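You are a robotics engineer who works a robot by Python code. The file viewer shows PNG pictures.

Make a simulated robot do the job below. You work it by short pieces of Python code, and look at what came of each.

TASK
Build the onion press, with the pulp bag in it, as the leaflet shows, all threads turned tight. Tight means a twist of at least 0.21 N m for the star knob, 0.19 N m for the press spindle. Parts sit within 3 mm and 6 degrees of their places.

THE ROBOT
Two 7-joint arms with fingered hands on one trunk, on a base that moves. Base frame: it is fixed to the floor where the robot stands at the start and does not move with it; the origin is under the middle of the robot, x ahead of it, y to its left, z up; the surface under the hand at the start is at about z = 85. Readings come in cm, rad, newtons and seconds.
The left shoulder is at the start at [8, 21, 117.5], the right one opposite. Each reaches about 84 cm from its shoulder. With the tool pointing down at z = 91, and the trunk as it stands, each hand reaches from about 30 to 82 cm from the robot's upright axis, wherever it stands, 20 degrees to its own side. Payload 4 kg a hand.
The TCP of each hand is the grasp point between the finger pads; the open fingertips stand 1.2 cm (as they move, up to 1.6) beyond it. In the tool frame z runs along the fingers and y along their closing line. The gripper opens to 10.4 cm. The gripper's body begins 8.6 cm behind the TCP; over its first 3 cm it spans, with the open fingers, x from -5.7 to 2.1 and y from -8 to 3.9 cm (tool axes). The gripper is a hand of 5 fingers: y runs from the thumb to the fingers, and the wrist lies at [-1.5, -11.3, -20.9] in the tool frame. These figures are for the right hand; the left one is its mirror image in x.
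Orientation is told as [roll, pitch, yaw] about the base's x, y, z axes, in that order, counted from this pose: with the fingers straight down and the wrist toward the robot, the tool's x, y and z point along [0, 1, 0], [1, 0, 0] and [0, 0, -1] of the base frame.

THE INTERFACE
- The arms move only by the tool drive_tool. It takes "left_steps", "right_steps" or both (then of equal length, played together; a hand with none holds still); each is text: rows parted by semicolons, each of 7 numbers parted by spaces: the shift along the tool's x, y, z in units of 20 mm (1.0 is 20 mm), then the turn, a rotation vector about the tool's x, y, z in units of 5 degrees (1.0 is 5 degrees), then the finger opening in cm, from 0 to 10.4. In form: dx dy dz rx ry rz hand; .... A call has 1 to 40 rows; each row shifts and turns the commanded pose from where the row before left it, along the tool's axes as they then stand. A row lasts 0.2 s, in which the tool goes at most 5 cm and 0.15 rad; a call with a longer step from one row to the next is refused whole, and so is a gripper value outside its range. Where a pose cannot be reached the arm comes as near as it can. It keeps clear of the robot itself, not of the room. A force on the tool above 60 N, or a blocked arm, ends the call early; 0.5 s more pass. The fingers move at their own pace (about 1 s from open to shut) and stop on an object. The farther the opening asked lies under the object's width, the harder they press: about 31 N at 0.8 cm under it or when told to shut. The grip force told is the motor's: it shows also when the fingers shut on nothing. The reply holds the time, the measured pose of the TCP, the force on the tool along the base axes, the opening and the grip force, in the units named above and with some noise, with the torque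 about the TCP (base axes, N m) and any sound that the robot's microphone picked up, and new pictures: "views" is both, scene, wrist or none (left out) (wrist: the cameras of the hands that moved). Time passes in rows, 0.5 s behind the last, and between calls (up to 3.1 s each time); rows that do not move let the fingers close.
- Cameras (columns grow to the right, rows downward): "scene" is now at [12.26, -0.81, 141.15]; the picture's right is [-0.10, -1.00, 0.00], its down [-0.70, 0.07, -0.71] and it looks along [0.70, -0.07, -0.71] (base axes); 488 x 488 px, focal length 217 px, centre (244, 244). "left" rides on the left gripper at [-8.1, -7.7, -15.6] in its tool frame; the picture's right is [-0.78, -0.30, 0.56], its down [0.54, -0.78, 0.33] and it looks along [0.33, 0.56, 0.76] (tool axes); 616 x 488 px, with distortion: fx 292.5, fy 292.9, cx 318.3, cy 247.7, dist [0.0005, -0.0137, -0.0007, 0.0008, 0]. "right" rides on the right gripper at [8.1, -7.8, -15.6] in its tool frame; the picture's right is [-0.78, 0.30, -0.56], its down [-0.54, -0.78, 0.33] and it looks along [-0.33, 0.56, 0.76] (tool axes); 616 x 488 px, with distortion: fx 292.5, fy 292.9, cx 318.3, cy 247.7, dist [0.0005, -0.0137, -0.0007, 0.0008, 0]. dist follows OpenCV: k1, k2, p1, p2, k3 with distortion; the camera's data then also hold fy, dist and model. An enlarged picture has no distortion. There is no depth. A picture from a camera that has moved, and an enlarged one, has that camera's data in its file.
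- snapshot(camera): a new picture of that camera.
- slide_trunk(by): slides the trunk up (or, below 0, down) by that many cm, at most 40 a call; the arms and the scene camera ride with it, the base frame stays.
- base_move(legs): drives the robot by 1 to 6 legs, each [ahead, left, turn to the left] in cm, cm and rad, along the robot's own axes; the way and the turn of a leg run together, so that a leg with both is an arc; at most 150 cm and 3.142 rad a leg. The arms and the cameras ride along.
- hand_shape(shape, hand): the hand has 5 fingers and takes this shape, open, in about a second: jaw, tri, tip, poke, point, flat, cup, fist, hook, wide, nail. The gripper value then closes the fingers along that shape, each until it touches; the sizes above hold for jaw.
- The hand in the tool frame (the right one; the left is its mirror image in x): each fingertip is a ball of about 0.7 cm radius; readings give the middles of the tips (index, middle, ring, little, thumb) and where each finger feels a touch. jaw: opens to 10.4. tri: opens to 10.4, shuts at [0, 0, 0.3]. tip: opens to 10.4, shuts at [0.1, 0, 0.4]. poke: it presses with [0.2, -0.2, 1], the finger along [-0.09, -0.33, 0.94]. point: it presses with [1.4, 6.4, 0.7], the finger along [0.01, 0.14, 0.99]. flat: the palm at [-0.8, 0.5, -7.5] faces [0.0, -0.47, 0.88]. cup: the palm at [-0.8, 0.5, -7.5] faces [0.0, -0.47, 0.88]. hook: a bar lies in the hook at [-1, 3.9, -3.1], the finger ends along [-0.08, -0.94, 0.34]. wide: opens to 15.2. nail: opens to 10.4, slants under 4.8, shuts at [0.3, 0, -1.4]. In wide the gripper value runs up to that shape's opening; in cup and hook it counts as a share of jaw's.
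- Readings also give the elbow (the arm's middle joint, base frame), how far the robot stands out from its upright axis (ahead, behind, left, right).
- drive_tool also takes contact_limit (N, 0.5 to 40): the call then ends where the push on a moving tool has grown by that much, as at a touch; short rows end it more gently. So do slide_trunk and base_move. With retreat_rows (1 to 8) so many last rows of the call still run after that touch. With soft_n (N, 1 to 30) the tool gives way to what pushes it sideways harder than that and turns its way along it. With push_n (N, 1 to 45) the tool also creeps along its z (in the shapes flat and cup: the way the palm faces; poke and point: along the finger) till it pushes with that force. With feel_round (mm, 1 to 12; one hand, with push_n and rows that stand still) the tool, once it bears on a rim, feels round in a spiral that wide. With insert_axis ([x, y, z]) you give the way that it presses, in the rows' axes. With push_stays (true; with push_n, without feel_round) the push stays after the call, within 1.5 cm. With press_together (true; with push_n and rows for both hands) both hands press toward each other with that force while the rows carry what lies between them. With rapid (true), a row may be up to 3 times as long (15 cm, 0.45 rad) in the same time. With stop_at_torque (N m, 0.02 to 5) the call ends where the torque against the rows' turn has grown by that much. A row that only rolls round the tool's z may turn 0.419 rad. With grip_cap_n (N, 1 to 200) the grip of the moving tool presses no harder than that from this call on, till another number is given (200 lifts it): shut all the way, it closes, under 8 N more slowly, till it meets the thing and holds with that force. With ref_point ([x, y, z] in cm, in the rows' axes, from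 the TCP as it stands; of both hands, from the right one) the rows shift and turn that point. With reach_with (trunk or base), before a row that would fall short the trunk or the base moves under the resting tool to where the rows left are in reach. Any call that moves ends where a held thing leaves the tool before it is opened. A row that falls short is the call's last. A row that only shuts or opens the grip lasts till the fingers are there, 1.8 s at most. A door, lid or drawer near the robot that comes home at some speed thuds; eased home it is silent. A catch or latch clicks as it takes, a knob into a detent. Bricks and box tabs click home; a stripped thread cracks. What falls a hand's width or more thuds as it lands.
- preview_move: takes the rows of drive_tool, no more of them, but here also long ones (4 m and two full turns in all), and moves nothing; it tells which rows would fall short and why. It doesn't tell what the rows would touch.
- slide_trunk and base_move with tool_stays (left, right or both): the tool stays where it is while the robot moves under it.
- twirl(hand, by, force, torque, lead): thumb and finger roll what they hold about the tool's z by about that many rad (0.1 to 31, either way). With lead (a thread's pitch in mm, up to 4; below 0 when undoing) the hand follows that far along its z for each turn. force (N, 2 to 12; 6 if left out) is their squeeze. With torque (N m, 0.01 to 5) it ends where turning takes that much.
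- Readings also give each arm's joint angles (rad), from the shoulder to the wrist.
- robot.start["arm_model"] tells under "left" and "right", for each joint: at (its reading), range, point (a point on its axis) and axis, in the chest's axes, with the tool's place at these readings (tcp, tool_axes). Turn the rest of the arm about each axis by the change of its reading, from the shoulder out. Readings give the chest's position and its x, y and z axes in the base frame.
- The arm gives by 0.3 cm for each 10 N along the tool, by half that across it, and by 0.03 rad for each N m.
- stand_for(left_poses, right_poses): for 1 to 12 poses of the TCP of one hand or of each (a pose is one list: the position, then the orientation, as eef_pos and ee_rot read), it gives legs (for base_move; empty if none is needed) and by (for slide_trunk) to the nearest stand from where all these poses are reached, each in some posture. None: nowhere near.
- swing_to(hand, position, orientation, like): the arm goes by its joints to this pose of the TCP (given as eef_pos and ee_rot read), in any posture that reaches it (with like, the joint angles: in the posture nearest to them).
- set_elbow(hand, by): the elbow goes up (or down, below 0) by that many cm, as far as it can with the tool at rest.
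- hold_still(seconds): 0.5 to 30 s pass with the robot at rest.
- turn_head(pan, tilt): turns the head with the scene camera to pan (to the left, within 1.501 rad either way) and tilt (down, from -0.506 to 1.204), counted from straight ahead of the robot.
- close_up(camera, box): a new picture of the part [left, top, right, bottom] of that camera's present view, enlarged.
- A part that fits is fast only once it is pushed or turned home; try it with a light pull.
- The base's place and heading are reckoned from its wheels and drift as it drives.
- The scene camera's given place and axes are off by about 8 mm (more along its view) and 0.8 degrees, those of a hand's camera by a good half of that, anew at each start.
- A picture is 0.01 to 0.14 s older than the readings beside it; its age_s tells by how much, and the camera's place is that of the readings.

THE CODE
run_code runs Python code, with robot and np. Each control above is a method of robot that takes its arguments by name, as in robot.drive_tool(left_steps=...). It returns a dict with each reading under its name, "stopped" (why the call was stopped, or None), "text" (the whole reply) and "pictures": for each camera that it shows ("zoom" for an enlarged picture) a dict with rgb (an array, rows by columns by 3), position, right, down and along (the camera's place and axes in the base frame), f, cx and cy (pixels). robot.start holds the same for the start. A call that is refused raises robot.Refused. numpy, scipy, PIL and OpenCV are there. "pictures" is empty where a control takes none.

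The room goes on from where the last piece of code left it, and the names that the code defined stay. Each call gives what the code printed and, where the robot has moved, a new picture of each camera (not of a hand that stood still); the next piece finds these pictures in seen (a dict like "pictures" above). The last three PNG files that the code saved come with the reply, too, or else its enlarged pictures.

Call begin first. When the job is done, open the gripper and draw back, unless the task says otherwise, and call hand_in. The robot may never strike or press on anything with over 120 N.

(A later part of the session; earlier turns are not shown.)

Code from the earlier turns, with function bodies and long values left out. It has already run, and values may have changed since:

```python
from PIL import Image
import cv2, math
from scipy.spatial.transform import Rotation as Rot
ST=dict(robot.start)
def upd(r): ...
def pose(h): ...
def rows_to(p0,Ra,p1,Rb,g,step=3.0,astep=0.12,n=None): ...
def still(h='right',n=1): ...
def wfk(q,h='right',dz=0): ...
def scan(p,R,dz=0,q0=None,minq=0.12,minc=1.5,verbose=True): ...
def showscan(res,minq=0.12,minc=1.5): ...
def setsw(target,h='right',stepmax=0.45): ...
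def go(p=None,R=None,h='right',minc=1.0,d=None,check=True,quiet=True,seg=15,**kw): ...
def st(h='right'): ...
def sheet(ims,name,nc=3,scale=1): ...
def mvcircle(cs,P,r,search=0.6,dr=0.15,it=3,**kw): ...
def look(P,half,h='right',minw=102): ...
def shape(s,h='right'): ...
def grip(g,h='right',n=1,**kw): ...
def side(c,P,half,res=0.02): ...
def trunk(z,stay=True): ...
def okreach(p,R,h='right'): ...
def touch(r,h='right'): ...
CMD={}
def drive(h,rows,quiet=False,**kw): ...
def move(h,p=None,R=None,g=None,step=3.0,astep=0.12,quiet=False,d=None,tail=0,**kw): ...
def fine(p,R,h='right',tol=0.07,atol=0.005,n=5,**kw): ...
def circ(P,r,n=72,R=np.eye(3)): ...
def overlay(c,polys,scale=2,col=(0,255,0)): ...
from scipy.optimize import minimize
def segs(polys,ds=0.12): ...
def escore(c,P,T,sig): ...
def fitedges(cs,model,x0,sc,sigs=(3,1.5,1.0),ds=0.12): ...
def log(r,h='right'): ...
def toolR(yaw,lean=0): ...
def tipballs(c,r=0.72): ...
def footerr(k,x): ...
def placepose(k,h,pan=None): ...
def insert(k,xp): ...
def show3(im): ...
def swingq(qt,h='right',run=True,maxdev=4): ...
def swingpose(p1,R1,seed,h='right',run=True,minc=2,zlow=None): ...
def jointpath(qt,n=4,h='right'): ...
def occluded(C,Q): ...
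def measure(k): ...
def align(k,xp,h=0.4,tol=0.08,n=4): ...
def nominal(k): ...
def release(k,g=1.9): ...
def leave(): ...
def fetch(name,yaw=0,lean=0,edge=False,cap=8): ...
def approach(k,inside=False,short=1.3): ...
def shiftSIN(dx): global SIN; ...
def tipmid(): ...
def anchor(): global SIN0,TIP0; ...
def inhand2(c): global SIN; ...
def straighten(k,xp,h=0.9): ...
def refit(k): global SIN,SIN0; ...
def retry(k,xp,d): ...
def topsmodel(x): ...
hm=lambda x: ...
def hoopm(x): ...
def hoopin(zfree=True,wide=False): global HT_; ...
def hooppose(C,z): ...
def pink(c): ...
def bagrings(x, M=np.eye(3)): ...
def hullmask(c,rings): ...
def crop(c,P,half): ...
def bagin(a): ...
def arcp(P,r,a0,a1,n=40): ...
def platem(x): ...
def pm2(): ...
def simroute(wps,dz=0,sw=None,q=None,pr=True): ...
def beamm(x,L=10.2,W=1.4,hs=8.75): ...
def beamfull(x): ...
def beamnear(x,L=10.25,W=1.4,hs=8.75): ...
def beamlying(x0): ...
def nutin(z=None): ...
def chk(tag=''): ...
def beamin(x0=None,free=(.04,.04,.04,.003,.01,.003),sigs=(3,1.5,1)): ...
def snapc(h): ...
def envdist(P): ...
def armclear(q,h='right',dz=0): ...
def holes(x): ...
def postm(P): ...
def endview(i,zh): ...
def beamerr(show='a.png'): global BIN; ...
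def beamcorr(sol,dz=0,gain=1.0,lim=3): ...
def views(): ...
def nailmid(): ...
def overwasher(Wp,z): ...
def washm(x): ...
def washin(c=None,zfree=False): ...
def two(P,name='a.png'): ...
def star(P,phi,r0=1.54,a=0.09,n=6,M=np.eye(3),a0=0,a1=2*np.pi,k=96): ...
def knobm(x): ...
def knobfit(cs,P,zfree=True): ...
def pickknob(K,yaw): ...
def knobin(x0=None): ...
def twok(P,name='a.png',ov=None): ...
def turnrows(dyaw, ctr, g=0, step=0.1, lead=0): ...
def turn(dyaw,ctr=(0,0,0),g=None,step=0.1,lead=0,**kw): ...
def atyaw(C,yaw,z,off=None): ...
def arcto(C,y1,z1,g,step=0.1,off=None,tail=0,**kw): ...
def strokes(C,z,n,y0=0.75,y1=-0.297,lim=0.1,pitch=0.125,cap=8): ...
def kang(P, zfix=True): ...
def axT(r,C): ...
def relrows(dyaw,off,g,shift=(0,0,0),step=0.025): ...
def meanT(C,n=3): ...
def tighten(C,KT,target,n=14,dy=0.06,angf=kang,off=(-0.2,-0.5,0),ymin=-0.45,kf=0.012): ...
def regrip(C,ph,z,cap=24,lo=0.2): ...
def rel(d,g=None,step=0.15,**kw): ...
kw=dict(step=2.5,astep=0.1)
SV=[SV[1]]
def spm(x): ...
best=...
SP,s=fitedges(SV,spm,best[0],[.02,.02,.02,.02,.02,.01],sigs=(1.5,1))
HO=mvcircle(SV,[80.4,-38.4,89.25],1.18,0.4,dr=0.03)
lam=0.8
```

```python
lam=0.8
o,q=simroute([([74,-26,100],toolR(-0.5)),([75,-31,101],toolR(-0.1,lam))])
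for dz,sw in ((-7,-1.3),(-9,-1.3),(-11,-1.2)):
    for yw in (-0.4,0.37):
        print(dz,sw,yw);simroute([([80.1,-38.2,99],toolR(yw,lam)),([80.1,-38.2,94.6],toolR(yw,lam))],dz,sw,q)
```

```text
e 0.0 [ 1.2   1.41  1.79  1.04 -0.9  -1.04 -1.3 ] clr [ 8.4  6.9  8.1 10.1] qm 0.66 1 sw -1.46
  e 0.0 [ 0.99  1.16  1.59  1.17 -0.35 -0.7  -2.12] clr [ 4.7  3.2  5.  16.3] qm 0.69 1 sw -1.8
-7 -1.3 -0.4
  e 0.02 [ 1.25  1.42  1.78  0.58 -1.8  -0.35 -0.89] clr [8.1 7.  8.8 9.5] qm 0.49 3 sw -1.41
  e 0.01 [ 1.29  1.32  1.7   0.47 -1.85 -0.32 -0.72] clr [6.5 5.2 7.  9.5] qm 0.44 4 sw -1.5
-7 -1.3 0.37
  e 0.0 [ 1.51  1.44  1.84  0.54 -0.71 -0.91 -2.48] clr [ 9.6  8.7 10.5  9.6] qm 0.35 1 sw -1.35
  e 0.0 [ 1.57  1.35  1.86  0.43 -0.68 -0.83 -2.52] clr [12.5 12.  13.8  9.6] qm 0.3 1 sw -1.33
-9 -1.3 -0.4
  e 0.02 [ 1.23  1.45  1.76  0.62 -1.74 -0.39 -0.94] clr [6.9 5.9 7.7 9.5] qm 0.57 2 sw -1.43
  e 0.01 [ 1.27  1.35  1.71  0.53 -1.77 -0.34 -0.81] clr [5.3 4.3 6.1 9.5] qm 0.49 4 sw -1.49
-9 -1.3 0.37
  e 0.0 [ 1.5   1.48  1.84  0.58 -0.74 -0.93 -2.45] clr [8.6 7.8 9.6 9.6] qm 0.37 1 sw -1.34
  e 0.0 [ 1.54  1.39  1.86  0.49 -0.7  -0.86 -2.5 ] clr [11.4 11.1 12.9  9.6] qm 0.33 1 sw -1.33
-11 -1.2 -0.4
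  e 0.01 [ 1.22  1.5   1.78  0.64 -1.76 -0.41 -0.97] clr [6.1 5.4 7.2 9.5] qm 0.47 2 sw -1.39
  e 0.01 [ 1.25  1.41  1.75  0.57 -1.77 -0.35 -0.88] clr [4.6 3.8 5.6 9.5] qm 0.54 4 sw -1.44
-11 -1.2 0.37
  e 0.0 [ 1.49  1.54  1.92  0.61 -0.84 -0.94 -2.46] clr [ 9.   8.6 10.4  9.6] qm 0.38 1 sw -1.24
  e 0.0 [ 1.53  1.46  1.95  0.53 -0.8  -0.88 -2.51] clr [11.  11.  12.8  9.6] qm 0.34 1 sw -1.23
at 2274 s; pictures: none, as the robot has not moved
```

```python
go(h='left',d=[0,0,6]);print(pose('left')[0],armclear(np.array(ST['left_joint angles']),'left',-10))
go([74,-26,100],toolR(-0.5),**kw)
shape('tip');grip(7.2,quiet=True)
go([75,-31,101],toolR(-0.1,lam),**kw);setsw(-1.3)
trunk(123.5);st()
SV2=[]
for p_,y_ in (([76,-35,99],-0.2),([77.5,-36,99],0.35),([80.1,-38.2,98.5],0.37)):
    go(p_,toolR(y_,lam),**kw);still();st();SV2.append(look([80.1,-38.2,93],5))
def spsil(x,c,th=1.55,rr=2.6,a=0.12):
    # visible edges: far half of the top rim and near half of the bottom rim
    d=np.array(x[:3])-c['position'];az=math.atan2(d[1],d[0])
    return [star(x[:3],x[3],rr,a,n=8,k=48,a0=az-1.35,a1=az+1.35),star(np.array(x[:3])-[0,0,th],x[3],rr,a,n=8,k=48,a0=az+np.pi-1.35,a1=az+np.pi+1.35)]
def spfit(cs,x0,sc,sigs=(4,2,1)):
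    x=np.array(x0,float);sc=np.array(sc,float);fr=sc>0
    for sig in sigs:
        def f(y):
            xx=x.copy();xx[fr]+=y*sc[fr];return -sum(escore(c,*segs(spsil(xx,c,*xx[4:]),0.12),sig) for c in cs)/len(cs)
        n=fr.sum();o=minimize(f,np.zeros(n),method='Nelder-Mead',options=dict(initial_simplex=np.vstack([np.zeros(n),np.eye(n)*sig/3]),xatol=0.02,fatol=1e-5,maxfev=600));x[fr]+=o.x*sc[fr]
    return x,-o.fun
res=[spfit(SV2,[80.1,-38.2,95.0,ph,1.5,2.6,0.12],[.08,.08,.08,.04,0,0,0],(4,2)) for ph in np.arange(0,np.pi/4,np.pi/16)]
SP,s=spfit(SV2,max(res,key=lambda t:t[1])[0],[.03,.03,.03,.02,.03,.02,.01],(1.5,1));print(SP,s)
sheet([overlay(c,spsil(SP,c,*SP[4:]),1) for c in SV2],'a.png',3)
```

```text
[ 67.14  62.5  133.4 ] [33.408 31.908 27.726 14.518]
swivel -1.47
right pos [ 74.88 -31.12 101.08] rot [-0.8    0.001 -0.094] F [0.5, 1.0, -0.3] w 7.04 g 0.0 | sw -1.37 qm 0.59(j2) clr [ 7.3  6.4  8.2 16.3] zs 123.29
right pos [ 75.94 -35.12  99.08] rot [-0.798  0.005 -0.193] F [-0.2, -0.2, 0.2] w 7.04 g 0.0 | sw -1.38 qm 0.66(j2) clr [ 6.9  6.   7.8 13.1] zs 124.14
right pos [ 77.5  -36.13  99.02] rot [-0.803  0.004  0.355] F [-0.8, -0.3, -0.7] w 7.04 g 0.2 | sw -1.42 qm 0.47(j7) clr [ 9.8  9.2 11.  11.5] zs 124.14
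right pos [ 80.21 -38.27  98.61] rot [-0.801  0.002  0.368] F [-0.4, 0.5, 0.7] w 7.04 g 0.0 | sw -1.45 qm 0.36(j1) clr [11.2 10.8 12.6  9.4] zs 124.05
[ 80.246 -38.379  95.109  -0.027   1.536   2.442   0.118] 0.42044445462928404
at 2293 s; pictures: scene, right, left, a.png
```

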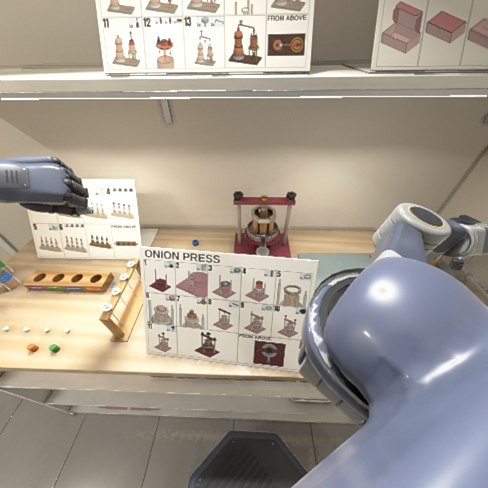

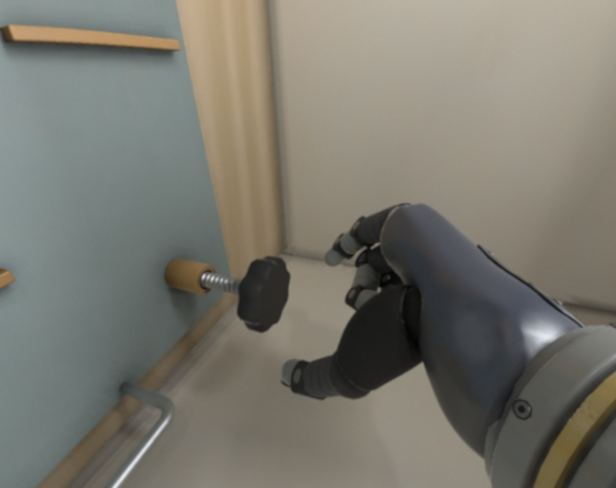

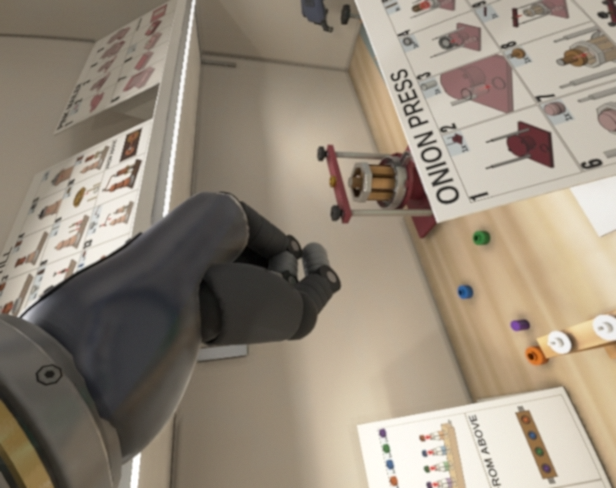

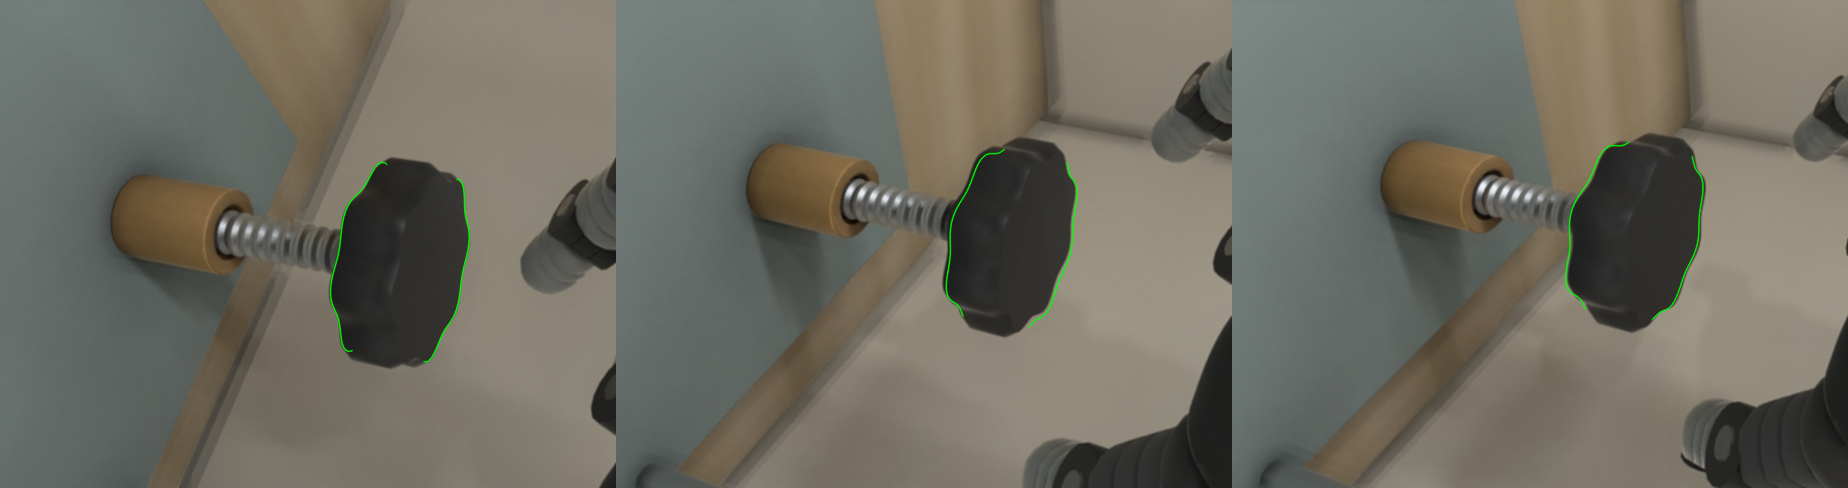

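```python
Rs=toolR(0.366,lam);PIN=np.array([0.05,-0.05,0.35])
KC=np.array([80.25,-38.38,94.34])
pt=KC-Rs@PIN;okreach(pt,Rs)
go(pt+[0,0,2.5],Rs);r=move('right',pt,Rs,step=0.5,contact_limit=3,quiet=True);log(r);print(fine(pt,Rs,n=3));still();st()
r=grip(6.0,quiet=True);log(r)
c=look(KC,4.5);p,R=pose('right')
x,s=spfit([c],SP,[.05,.05,0,.03,0,0,0],(3,1.5));print(x,s)
Image.fromarray(overlay(c,spsil(x,c,*x[4:])+tipballs(c)+[star(x[:3]-[0,0,0.77],x[3],2.55,0.12,n=8,k=128)],1.8)).save('a.png')
print([np.round(p+R@np.array(ST['right_fingertips'][i]),2) for i in (0,4)])
```

```text
z [80.21, -38.29, 94.6] F [0.1, 0.4, -0.3] T [-0.03, 0.02, 0.03] w 7.04 g 0.0 [[0.02, 4.34, 0.4], [-0.98, -0.41, -4.73], [-2.43, -0.7, -5.48], [-3.59, -0.84, -6.17], [-0.03, -4.44, 0.28]] [] 
[-0.001 -0.04   0.07 ]
right pos [ 80.22 -38.12  94.55] rot [-0.801  0.002  0.368] F [-0.4, -0.5, -1.3] w 7.04 g 0.0 | sw -1.46 qm 0.33(j1) clr [10.9 10.5 12.3  9.5] zs 124.05
 z [80.22, -38.12, 94.55] F [0.2, -0.1, -0.6] T [0.06, -0.02, 0.0] w 5.94 g 0.2 [[0.01, 3.74, 0.38], [-0.98, -0.41, -4.73], [-2.43, -0.7, -5.48], [-3.59, -0.84, -6.17], [-0.03, -3.79, 0.32]] [] 
[ 80.073 -38.116  95.109  -0.027   1.536   2.442   0.118] 0.5973184807296089
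[array([ 83.8 , -37.02,  94.27]), array([ 76.77, -39.72,  94.36])]
at 2299 s; pictures: scene, right, a.png
```

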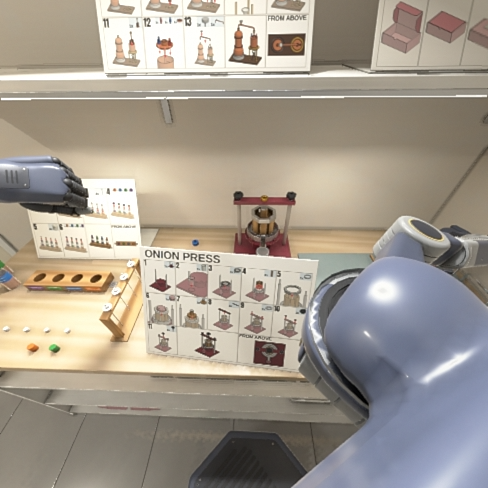

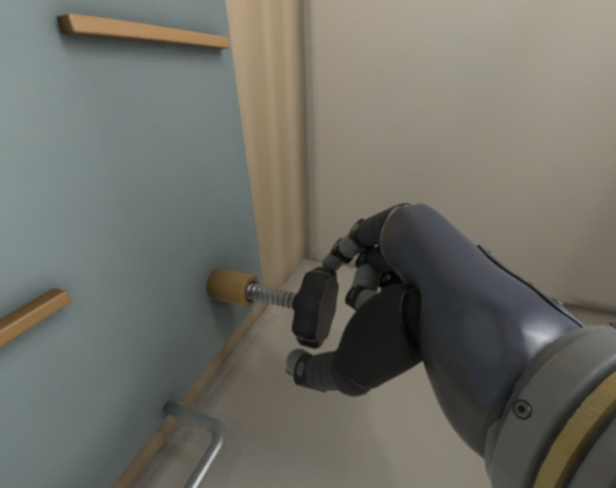

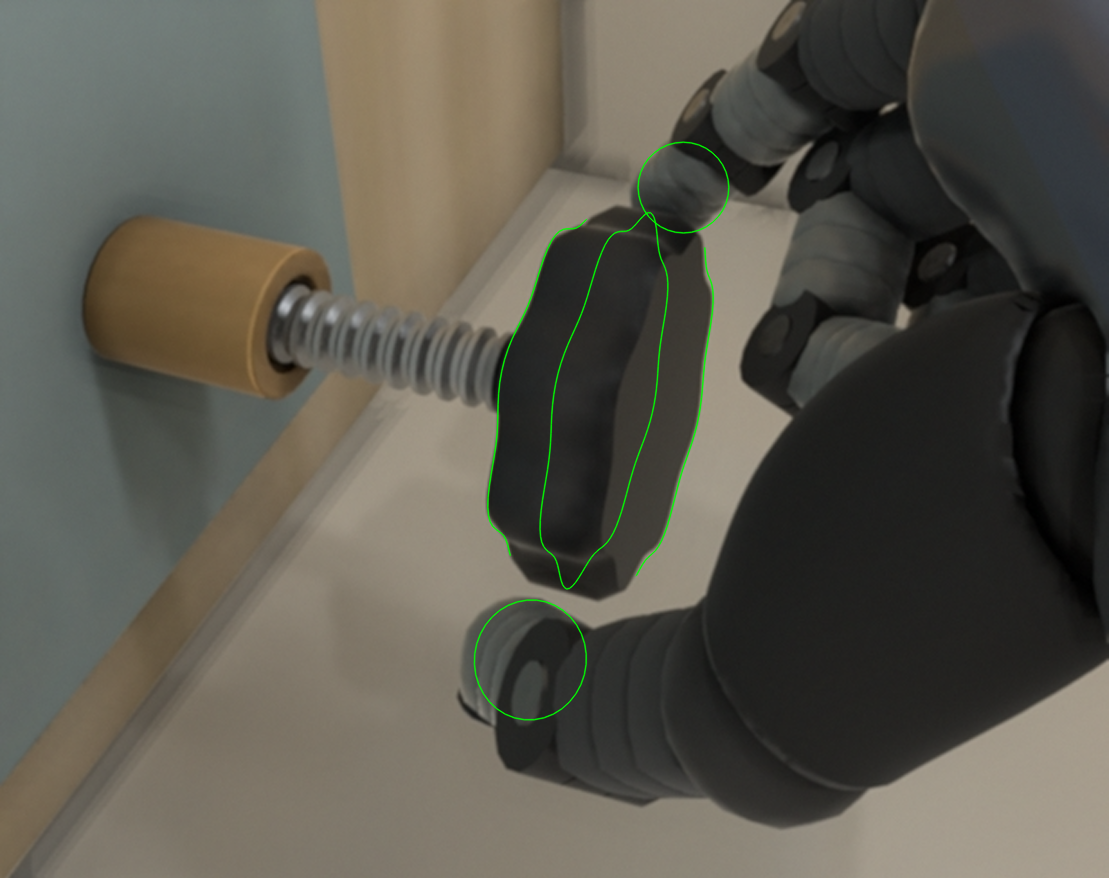

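```python
r=rel([-0.10,0.14,0.03]);CMD.pop('right',None)
r=grip(0,n=4,grip_cap_n=9,quiet=True);log(r)
c1=look(KC+[0,0,-2],5)
r=rel([0,0,1.0],step=0.3,contact_limit=5);log(r)
r=upd(robot.hold_still(seconds=2));log(r)
c2=look(KC+[0,0,-2],5)
sheet([c1['rgb'],c2['rgb']],'a.png',2)
```

```text
z [79.91, -37.95, 94.58] F [0.7, 0.2, 0.5] T [0.0, 0.03, 0.01] w 4.28 g 9.2 [[0.02, 2.89, 0.42], [-0.9, -0.37, -5.57], [-2.5, -0.7, -6.18], [-3.58, -0.78, -6.78], [-0.04, -3.1, 0.28]] ['[[-0.02, 2.38, 0.4], -, -, -, [0.03, -2.55, 0.23]]'] 
 z [80.15, -38.11, 95.61] F [0.4, -0.4, -0.3] T [0.03, 0.01, 0.02] w 4.28 g 8.7 [[0.02, 2.89, 0.42], [-0.89, -0.29, -5.85], [-2.54, -0.63, -6.45], [-3.66, -0.57, -6.99], [-0.04, -3.1, 0.28]] ['[[0.0, 2.41, 0.37], -, -, -, [-0.01, -2.61, 0.36]]'] 
 z [80.15, -38.09, 95.59] F [0.0, -0.4, -0.3] T [0.03, -0.03, 0.01] w 4.29 g 8.8 [[0.02, 2.89, 0.42], [-0.89, -0.29, -5.85], [-2.54, -0.63, -6.45], [-3.66, -0.57, -6.99], [-0.08, -3.05, 0.35]] ['[[-0.04, 2.35, 0.4], -, -, -, [-0.12, -2.54, 0.38]]']
at 2304 s; pictures: scene, right, a.png
```

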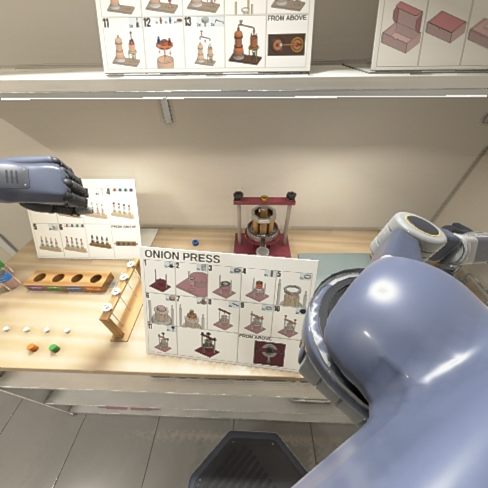

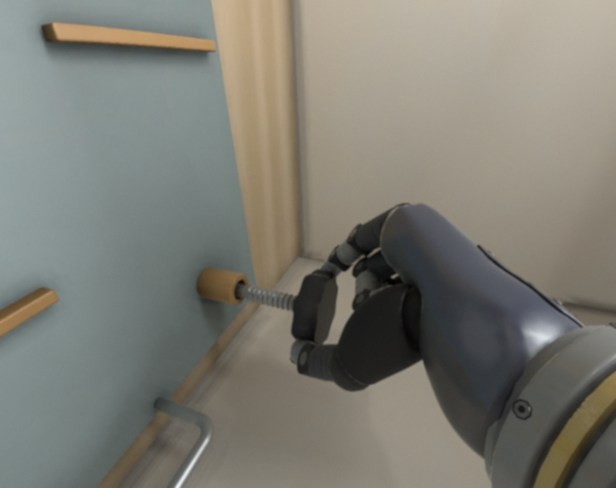

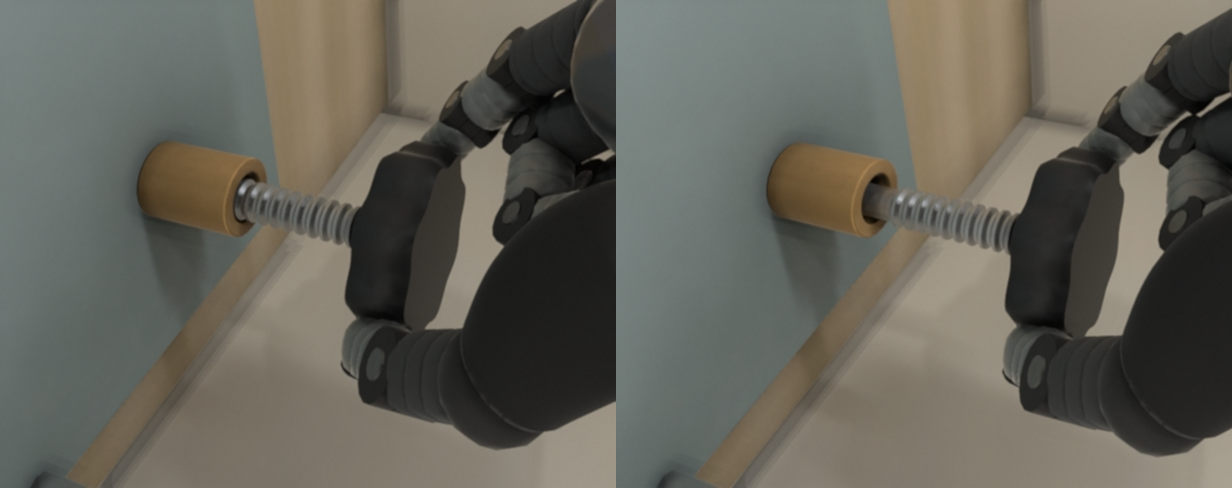

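```python
r=rel([0,0,3.4],step=0.4,contact_limit=4);log(r);CMD.pop('right',None)
r=upd(robot.hold_still(seconds=2));log(r)
p,R=pose('right');K=p+R@np.array([-0.03,-0.1,0.37]);print(K)
c=look(K+[0,0,-3.8],4.5)
Image.fromarray(c['rgb']).save('a.png')
Image.fromarray(side(c,K+[0,0,-4],(3.5,5.5),0.012)).save('b.png')
```

```text
z [80.19, -37.94, 98.93] F [-0.6, 0.3, -1.0] T [0.01, -0.01, -0.02] w 4.27 g 8.6 [[0.02, 2.89, 0.42], [-0.89, -0.29, -5.85], [-2.54, -0.63, -6.45], [-3.66, -0.57, -6.99], [0.01, -3.09, 0.3]] ['[[0.01, 2.37, 0.3], -, -, -, [-0.13, -2.62, 0.35]]'] 
 z [80.19, -37.94, 98.93] F [-0.2, -0.3, -1.7] T [0.03, 0.03, -0.05] w 4.29 g 8.8 [[0.02, 2.89, 0.42], [-0.89, -0.29, -5.85], [-2.54, -0.63, -6.45], [-3.66, -0.57, -6.99], [0.02, -3.13, 0.29]] ['[[-0.02, 2.43, 0.4], -, -, -, [0.11, -2.62, 0.31]]'] 
[ 80.198 -38.243  98.694]
at 2309 s; pictures: scene, right, a.png, b.png
```

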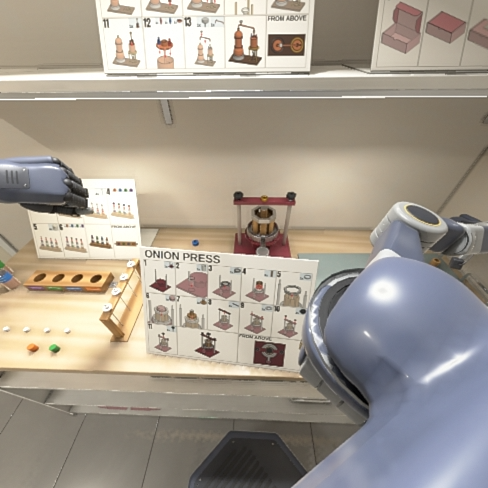

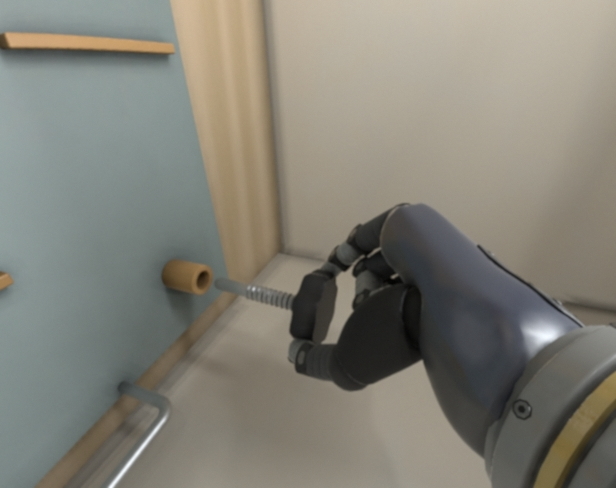

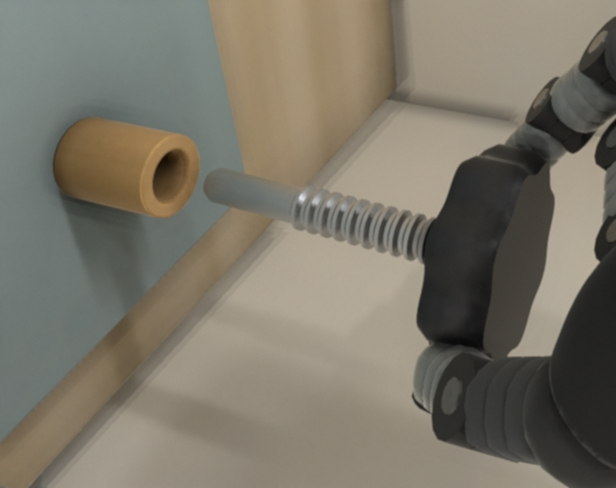

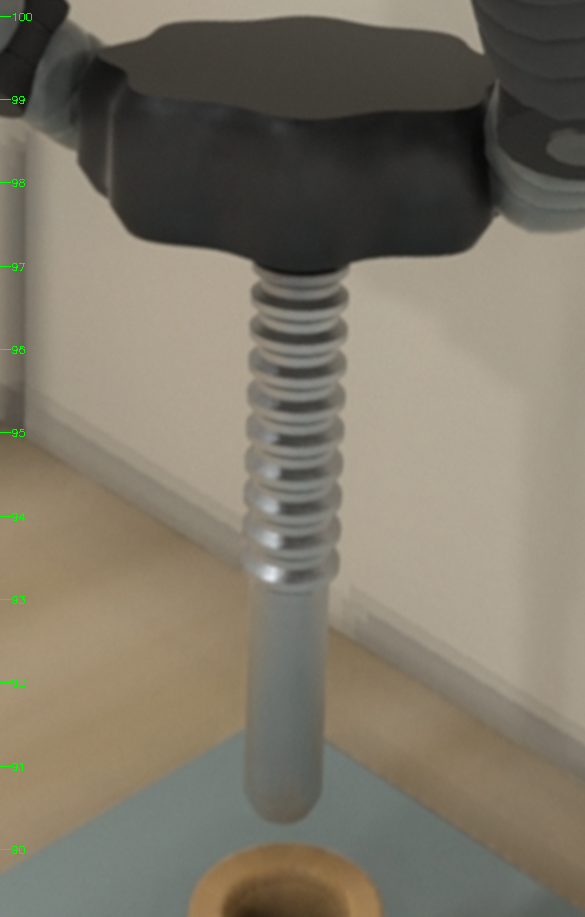

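```python
o,q=simroute([([78,-33,102],toolR(0.35,lam)),([76,-24,106],toolR(0.3,lam))])
for dz,sw in ((12,-1.5),(14,-1.5)):
    print(dz,sw);o,q2=simroute([([78,-5,112],toolR(0.5,lam)),([82,15,118],toolR(0.8,lam)),([87,23.4,118],toolR(0.9,lam)),([92.9,23.4,117.7],toolR(0.9,lam)),([92.9,23.4,114.2],toolR(0.9,lam)),([92.9,23.4,114.2],toolR(1.4,lam)),([92.9,23.4,114.2],toolR(0.5,lam))],dz,sw,q);print(wfk(q2,'right',dz)[2][3])
print(pose('left')[0],ST['chest position'])
```

```text
e 0.01 [ 1.25  1.52  1.73  1.02 -0.61 -1.12 -2.51] clr [ 8.5  7.6  9.4 10.1] qm 0.41 1 sw -1.46
  e 0.02 [ 0.92  1.62  1.7   1.51 -0.64 -1.22 -2.53] clr [ 8.   7.1  8.9 15.6] qm 0.47 7 sw -1.44
12 -1.5
  e 0.0 [ 0.39  1.51  1.86  1.92 -0.39 -1.25 -2.71] clr [12.2 10.7 12.5  6.7] qm 0.29 7 sw -1.45
  e 0.0 [-0.19  1.71  1.76  2.06 -0.59 -1.11 -2.59] clr [14.1 12.6 14.4  5.5] qm 0.3 7 sw -1.35
  e 0.01 [-0.31  1.72  1.78  1.87 -0.65 -0.92 -2.47] clr [25.  23.5 10.4  7.8] qm 0.42 7 sw -1.32
  e 0.0 [-0.17  1.7   1.8   1.62 -0.71 -0.84 -2.38] clr [24.1 22.6  5.2  5. ] qm 0.44 2 sw -1.32
  e 0.0 [-0.16  1.62  1.84  1.61 -0.6  -0.82 -2.43] clr [23.7 22.2  5.3  5.1] qm 0.47 2 sw -1.35
  e 0.02 [ 0.1   1.57  1.79  1.5  -0.59 -1.4  -2.77] clr [18.  16.5  5.7  5.5] qm 0.23 7 sw -1.4
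  e 0.01 [-0.19  1.8   2.07  1.49 -1.02 -0.19 -1.98] clr [18.8 17.3  6.1  5.9] qm 0.27 7 sw -1.04
[ 53.032  43.142 143.93 ]
14 -1.5
  e 0.0 [ 0.39  1.47  1.91  1.9  -0.33 -1.23 -2.74] clr [11.9 10.4 12.2  6.7] qm 0.26 7 sw -1.45
  e 0.0 [-0.17  1.69  1.83  2.05 -0.51 -1.09 -2.65] clr [13.7 12.2 14.   5.5] qm 0.26 7 sw -1.33
  e 0.01 [-0.29  1.71  1.85  1.86 -0.58 -0.89 -2.54] clr [24.5 23.  10.4  7.8] qm 0.36 7 sw -1.28
  e 0.0 [-0.15  1.7   1.86  1.62 -0.65 -0.8  -2.46] clr [23.6 22.1  5.2  5. ] qm 0.45 2 sw -1.27
  e 0.0 [-0.14  1.6   1.9   1.59 -0.54 -0.79 -2.51] clr [23.2 21.7  5.3  5.1] qm 0.48 2 sw -1.31
  e 0.02 [ 0.11  1.55  1.84  1.49 -0.56 -1.37 -2.81] clr [17.6 16.1  5.7  5.5] qm 0.19 7 sw -1.38
  e 0.01 [-0.18  1.77  2.11  1.47 -0.81 -0.18 -2.18] clr [18.4 16.9  6.1  5.9] qm 0.23 7 sw -1.03
[ 53.612  43.052 144.93 ]
[ 67.12  62.42 123.55] [17.15, 29.74, 124.1]
at 2309 s; pictures: none, as the robot has not moved
```

```python
kw=dict(step=1.5,astep=0.05)
def chk2():
    r=still();print(r['time_s'],r['right_eef_pos'],'w',r['right_width'],touch(r)[0][12:] if touch(r) else 'NO TOUCH')
    if r['right_width']<3.8: raise RuntimeError('lost')
go([78,-33,102],toolR(0.35,lam),**kw);go([76,-24,106],toolR(0.3,lam),**kw);chk2()
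trunk(135);setsw(-1.6);chk2()
go(h='left',d=[0,0,-10])
go([78,-5,112],toolR(0.5,lam),**kw);go([82,15,118],toolR(0.8,lam),**kw);chk2();st()
go([88,23.4,118.2],toolR(1.2,lam),**kw);chk2();st()
p,R=pose('right');K=p+R@np.array([-0.03,-0.1,0.37]);print(K)
c=look(K+[0,0,-4.5],5);L=look(K+[0,0,-4.5],7,'left')
sheet([side(c,K+[0,0,-4.5],(4,6),0.015),side(L,K+[0,0,-4.5],(6,6),0.015)],'a.png',2)
```

```text
2312.3 [75.99, -24.03, 105.99] w 4.27  [[-0.01, 2.44, 0.39], -, -, -, [-0.01, -2.6, 0.39]]
swivel -1.64
2315.7 [76.08, -24.15, 105.8] w 4.26  [[0.01, 2.42, 0.44], -, -, -, [0.01, -2.54, 0.29]]
2325.5 [81.99, 15.09, 118.02] w 4.26  [[-0.03, 2.38, 0.45], -, -, -, [-0.02, -2.62, 0.3]]
right pos [ 81.99  15.09 118.02] rot [-0.804  0.     0.798] F [-0.2, -0.6, -1.3] w 4.26 g 8.7 | sw -1.57 qm 0.49(j4) clr [20.7 19.2 15.   9.1] zs 134.41
2328.3 [87.82, 23.33, 118.25] w 4.25  [[0.03, 2.4, 0.49], -, -, -, [-0.02, -2.57, 0.33]]
right pos [ 87.82  23.33 118.25] rot [-0.796  0.002  1.198] F [-0.2, -0.2, -0.5] w 4.25 g 9.3 | sw -1.58 qm 0.49(j7) clr [19.7 18.2  8.5  6.6] zs 134.73
[ 88.049  23.132 118.013]
at 2328 s; pictures: scene, right, left, a.png
```

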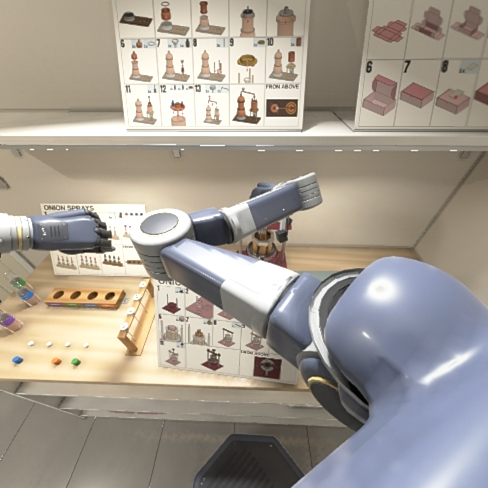

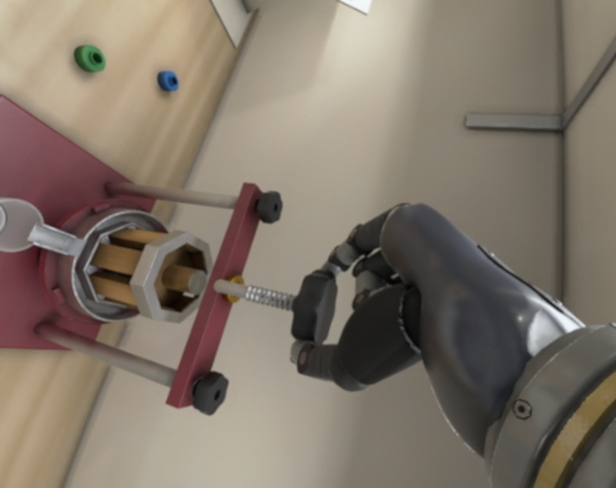

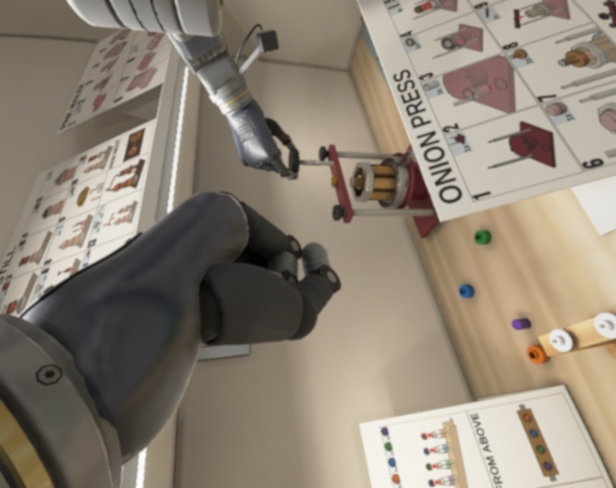

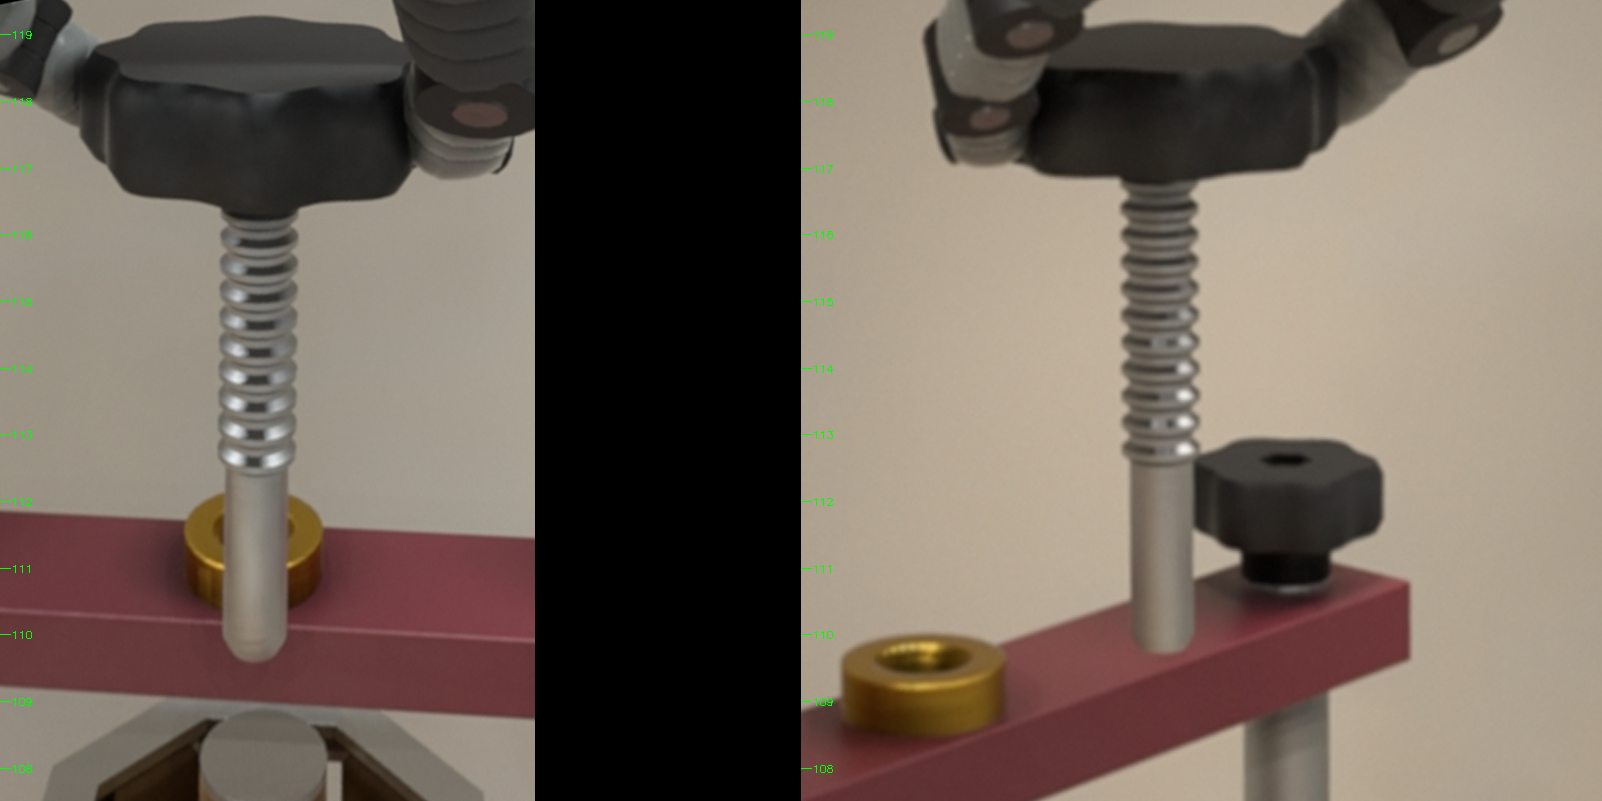

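```python
Rs=toolR(1.2,lam)
go(p+[4.88,0.3,-0.2],Rs,step=0.8,contact_limit=3)
r=rel([0,0,-0.45],contact_limit=2);r=upd(robot.hold_still(seconds=1));log(r);st()
NP=np.array([92.93,23.45,108.55])
def twos(P,half=(2.2,3.0),res=0.008,name='a.png'):
    c=look(P,max(half)*1.05);L=look(P,max(half)*1.05,'left')
    a,b=side(c,P,half,res),side(L,P,half,res)
    for im in (a,b): cv2.line(im,(im.shape[1]//2,0),(im.shape[1]//2,12),(0,255,0),1)
    sheet([a,b],name,2)
    for k in (c,L):
        d=np.array(P)-k['position'];d[2]=0;d/=np.linalg.norm(d);print('image right',np.round(np.cross(d,[0,0,1.])[:2],2),'width',a.shape[1])
    return c,L
c,L=twos(NP+[0,0,1.5])
```

```text
z [92.74, 23.69, 117.65] F [-0.1, 0.1, -0.2] T [-0.02, 0.01, -0.03] w 4.25 g 9.2 [[0.02, 2.89, 0.42], [-0.89, -0.29, -5.85], [-2.54, -0.63, -6.45], [-3.66, -0.57, -6.99], [0.03, -3.11, 0.3]] ['[[0.01, 2.34, 0.37], -, -, -, [0.01, -2.67, 0.31]]'] 
right pos [ 92.74  23.69 117.65] rot [-0.796  0.002  1.198] F [-0.1, 0.1, -0.2] w 4.25 g 9.2 | sw -1.61 qm 0.55(j7) clr [18.6 17.1  4.5  4.3] zs 135.47
image right [ 0.03 -1.  ] width 551
image right [-0.74 -0.68] width 551
at 2333 s; pictures: scene, right, a.png
```

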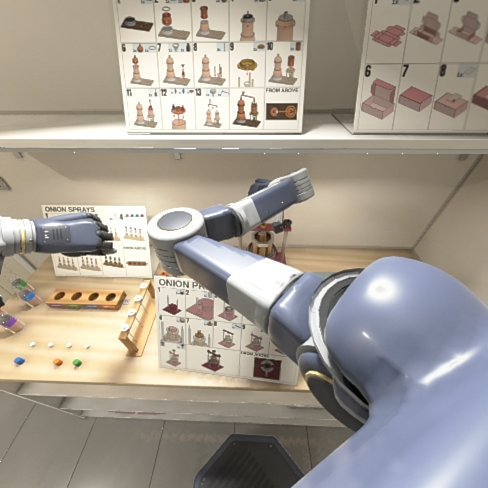

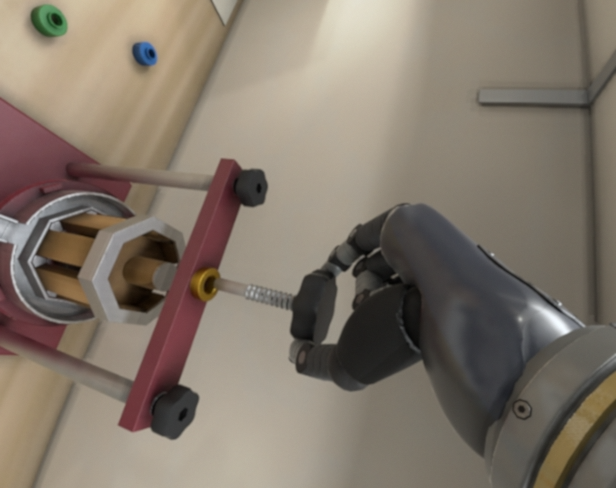

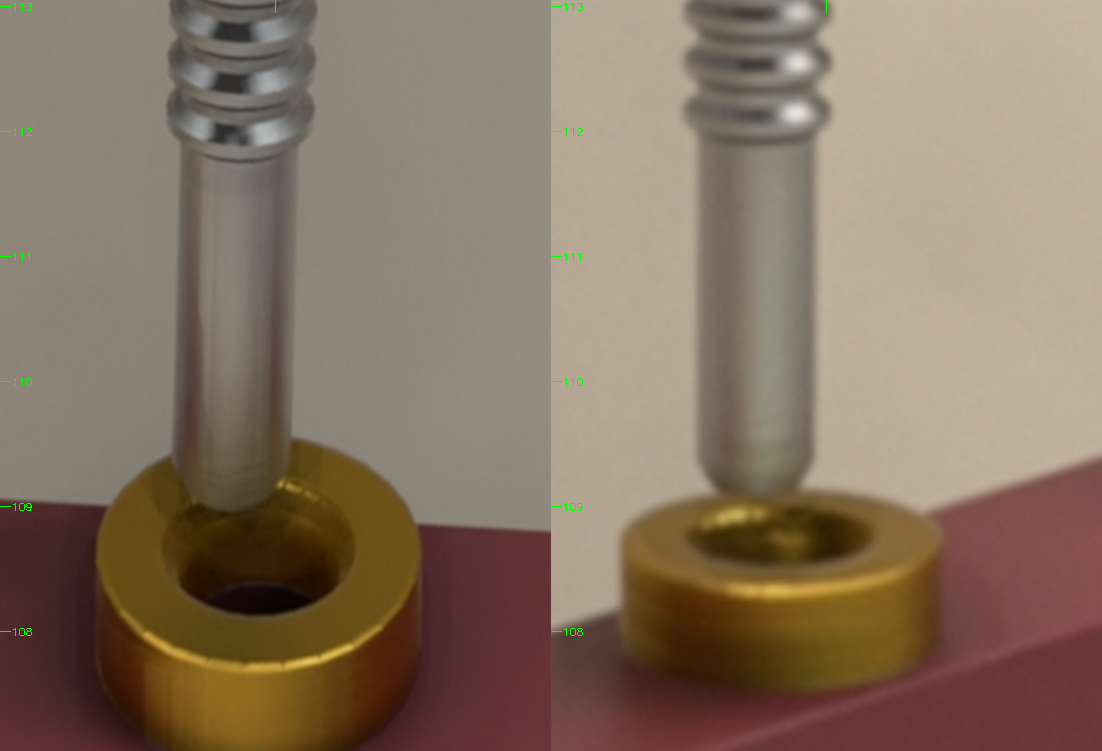

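```python
p,R=pose('right');dR=Rot.from_rotvec([-0.026,0,0]).as_matrix();K=p+R@np.array([0,-0.1,0.37])
r=drive('right',rows_to(p,R,K+dR@(p-K)+[-0.08,0,-0.3],dR@R,0,n=3)+[[0,0,0,0,0,0,0]]*2,quiet=True,contact_limit=2);log(r)
c,L=twos(NP+[0,0,1.5])
```

```text
z [92.6, 23.72, 117.4] F [0.4, 0.2, -0.6] T [0.01, -0.02, 0.01] w 4.25 g 9.5 [[0.02, 2.89, 0.42], [-0.89, -0.29, -5.85], [-2.54, -0.63, -6.45], [-3.66, -0.57, -6.99], [-0.07, -3.11, 0.23]] ['[[0.02, 2.36, 0.43], -, -, -, [-0.09, -2.51, 0.24]]'] 
image right [ 0.03 -1.  ] width 551
image right [-0.74 -0.68] width 551
at 2334 s; pictures: scene, a.png
```

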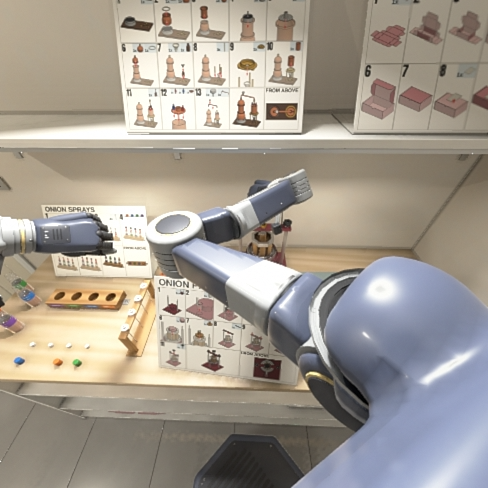

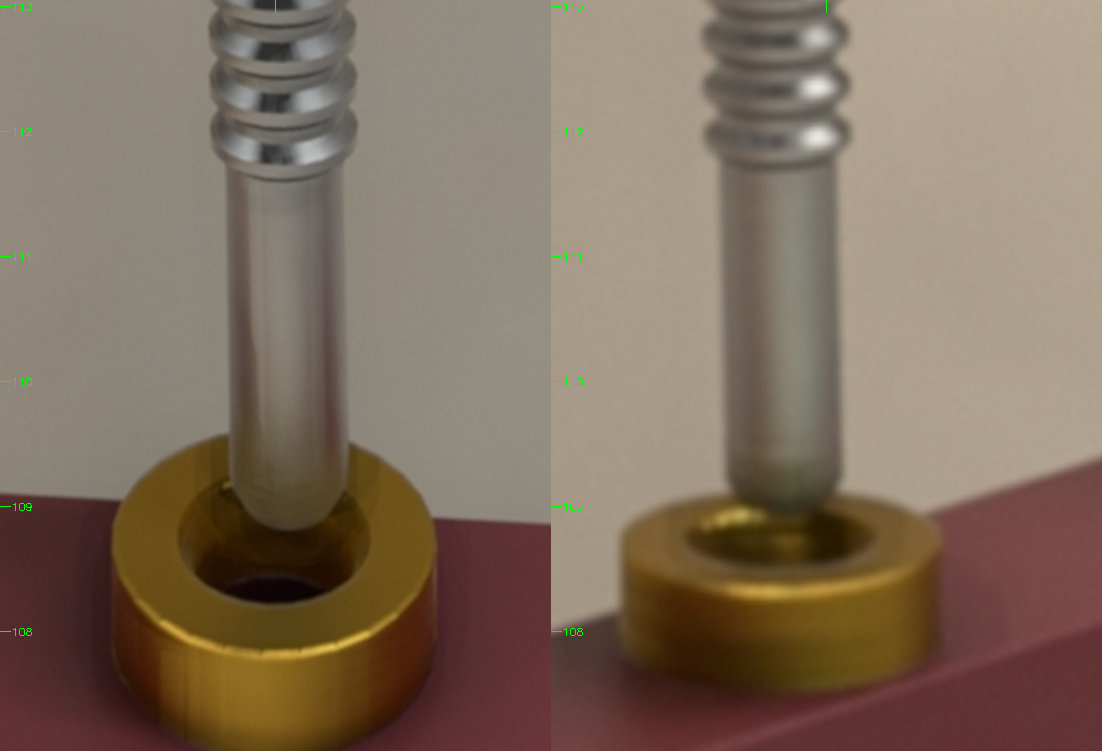

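```python
r=rel([-0.06,0.08,-0.15],contact_limit=2);log(r)
r=rel([0,0,-3.9],step=0.2,contact_limit=2.5);log(r)
r=upd(robot.hold_still(seconds=1));log(r)
c,L=twos(NP+[0,0,0.5],(3.6,6.5),0.016)
```

```text
z [92.46, 23.78, 117.09] F [-0.2, 0.3, -0.3] T [0.01, 0.02, 0.04] w 4.25 g 8.8 [[0.02, 2.89, 0.42], [-0.89, -0.29, -5.85], [-2.54, -0.63, -6.45], [-3.66, -0.57, -6.99], [0.04, -3.08, 0.38]] ['[[-0.04, 2.38, 0.38], -, -, -, [-0.08, -2.64, 0.27]]'] 
  >> stopped in row 17 (right hand): the force on the tool changed by as much as was asked; the commanded pose now lies on the row's line, as far along as the tool got
 z [92.6, 23.76, 114.4] F [1.2, 0.3, 0.5] T [0.04, -0.01, -0.02] w 4.14 g 9.2 [[-0.12, 2.87, 0.37], [-0.89, -0.29, -5.85], [-2.53, -0.42, -6.51], [-3.66, -0.57, -6.99], [-0.09, -2.98, 0.33]] ['[[-0.14, 2.34, 0.39], -, -, -, [-0.16, -2.58, 0.28]]'] stopped in row 17 (right hand): the force on the tool changed by as much as was asked; the commanded pose now lies on the row's line, as far along as the tool got
 z [92.6, 23.76, 114.4] F [0.7, -0.6, 0.6] T [0.06, -0.03, -0.01] w 4.14 g 8.6 [[-0.12, 2.87, 0.37], [-0.89, -0.29, -5.85], [-2.53, -0.42, -6.51], [-3.66, -0.57, -6.99], [-0.09, -2.98, 0.33]] ['[[-0.11, 2.42, 0.25], -, -, -, [-0.11, -2.57, 0.26]]'] 
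image right [ 0.02 -1.  ] width 451
image right [-0.74 -0.68] width 451
at 2340 s; pictures: scene, right, a.png
```

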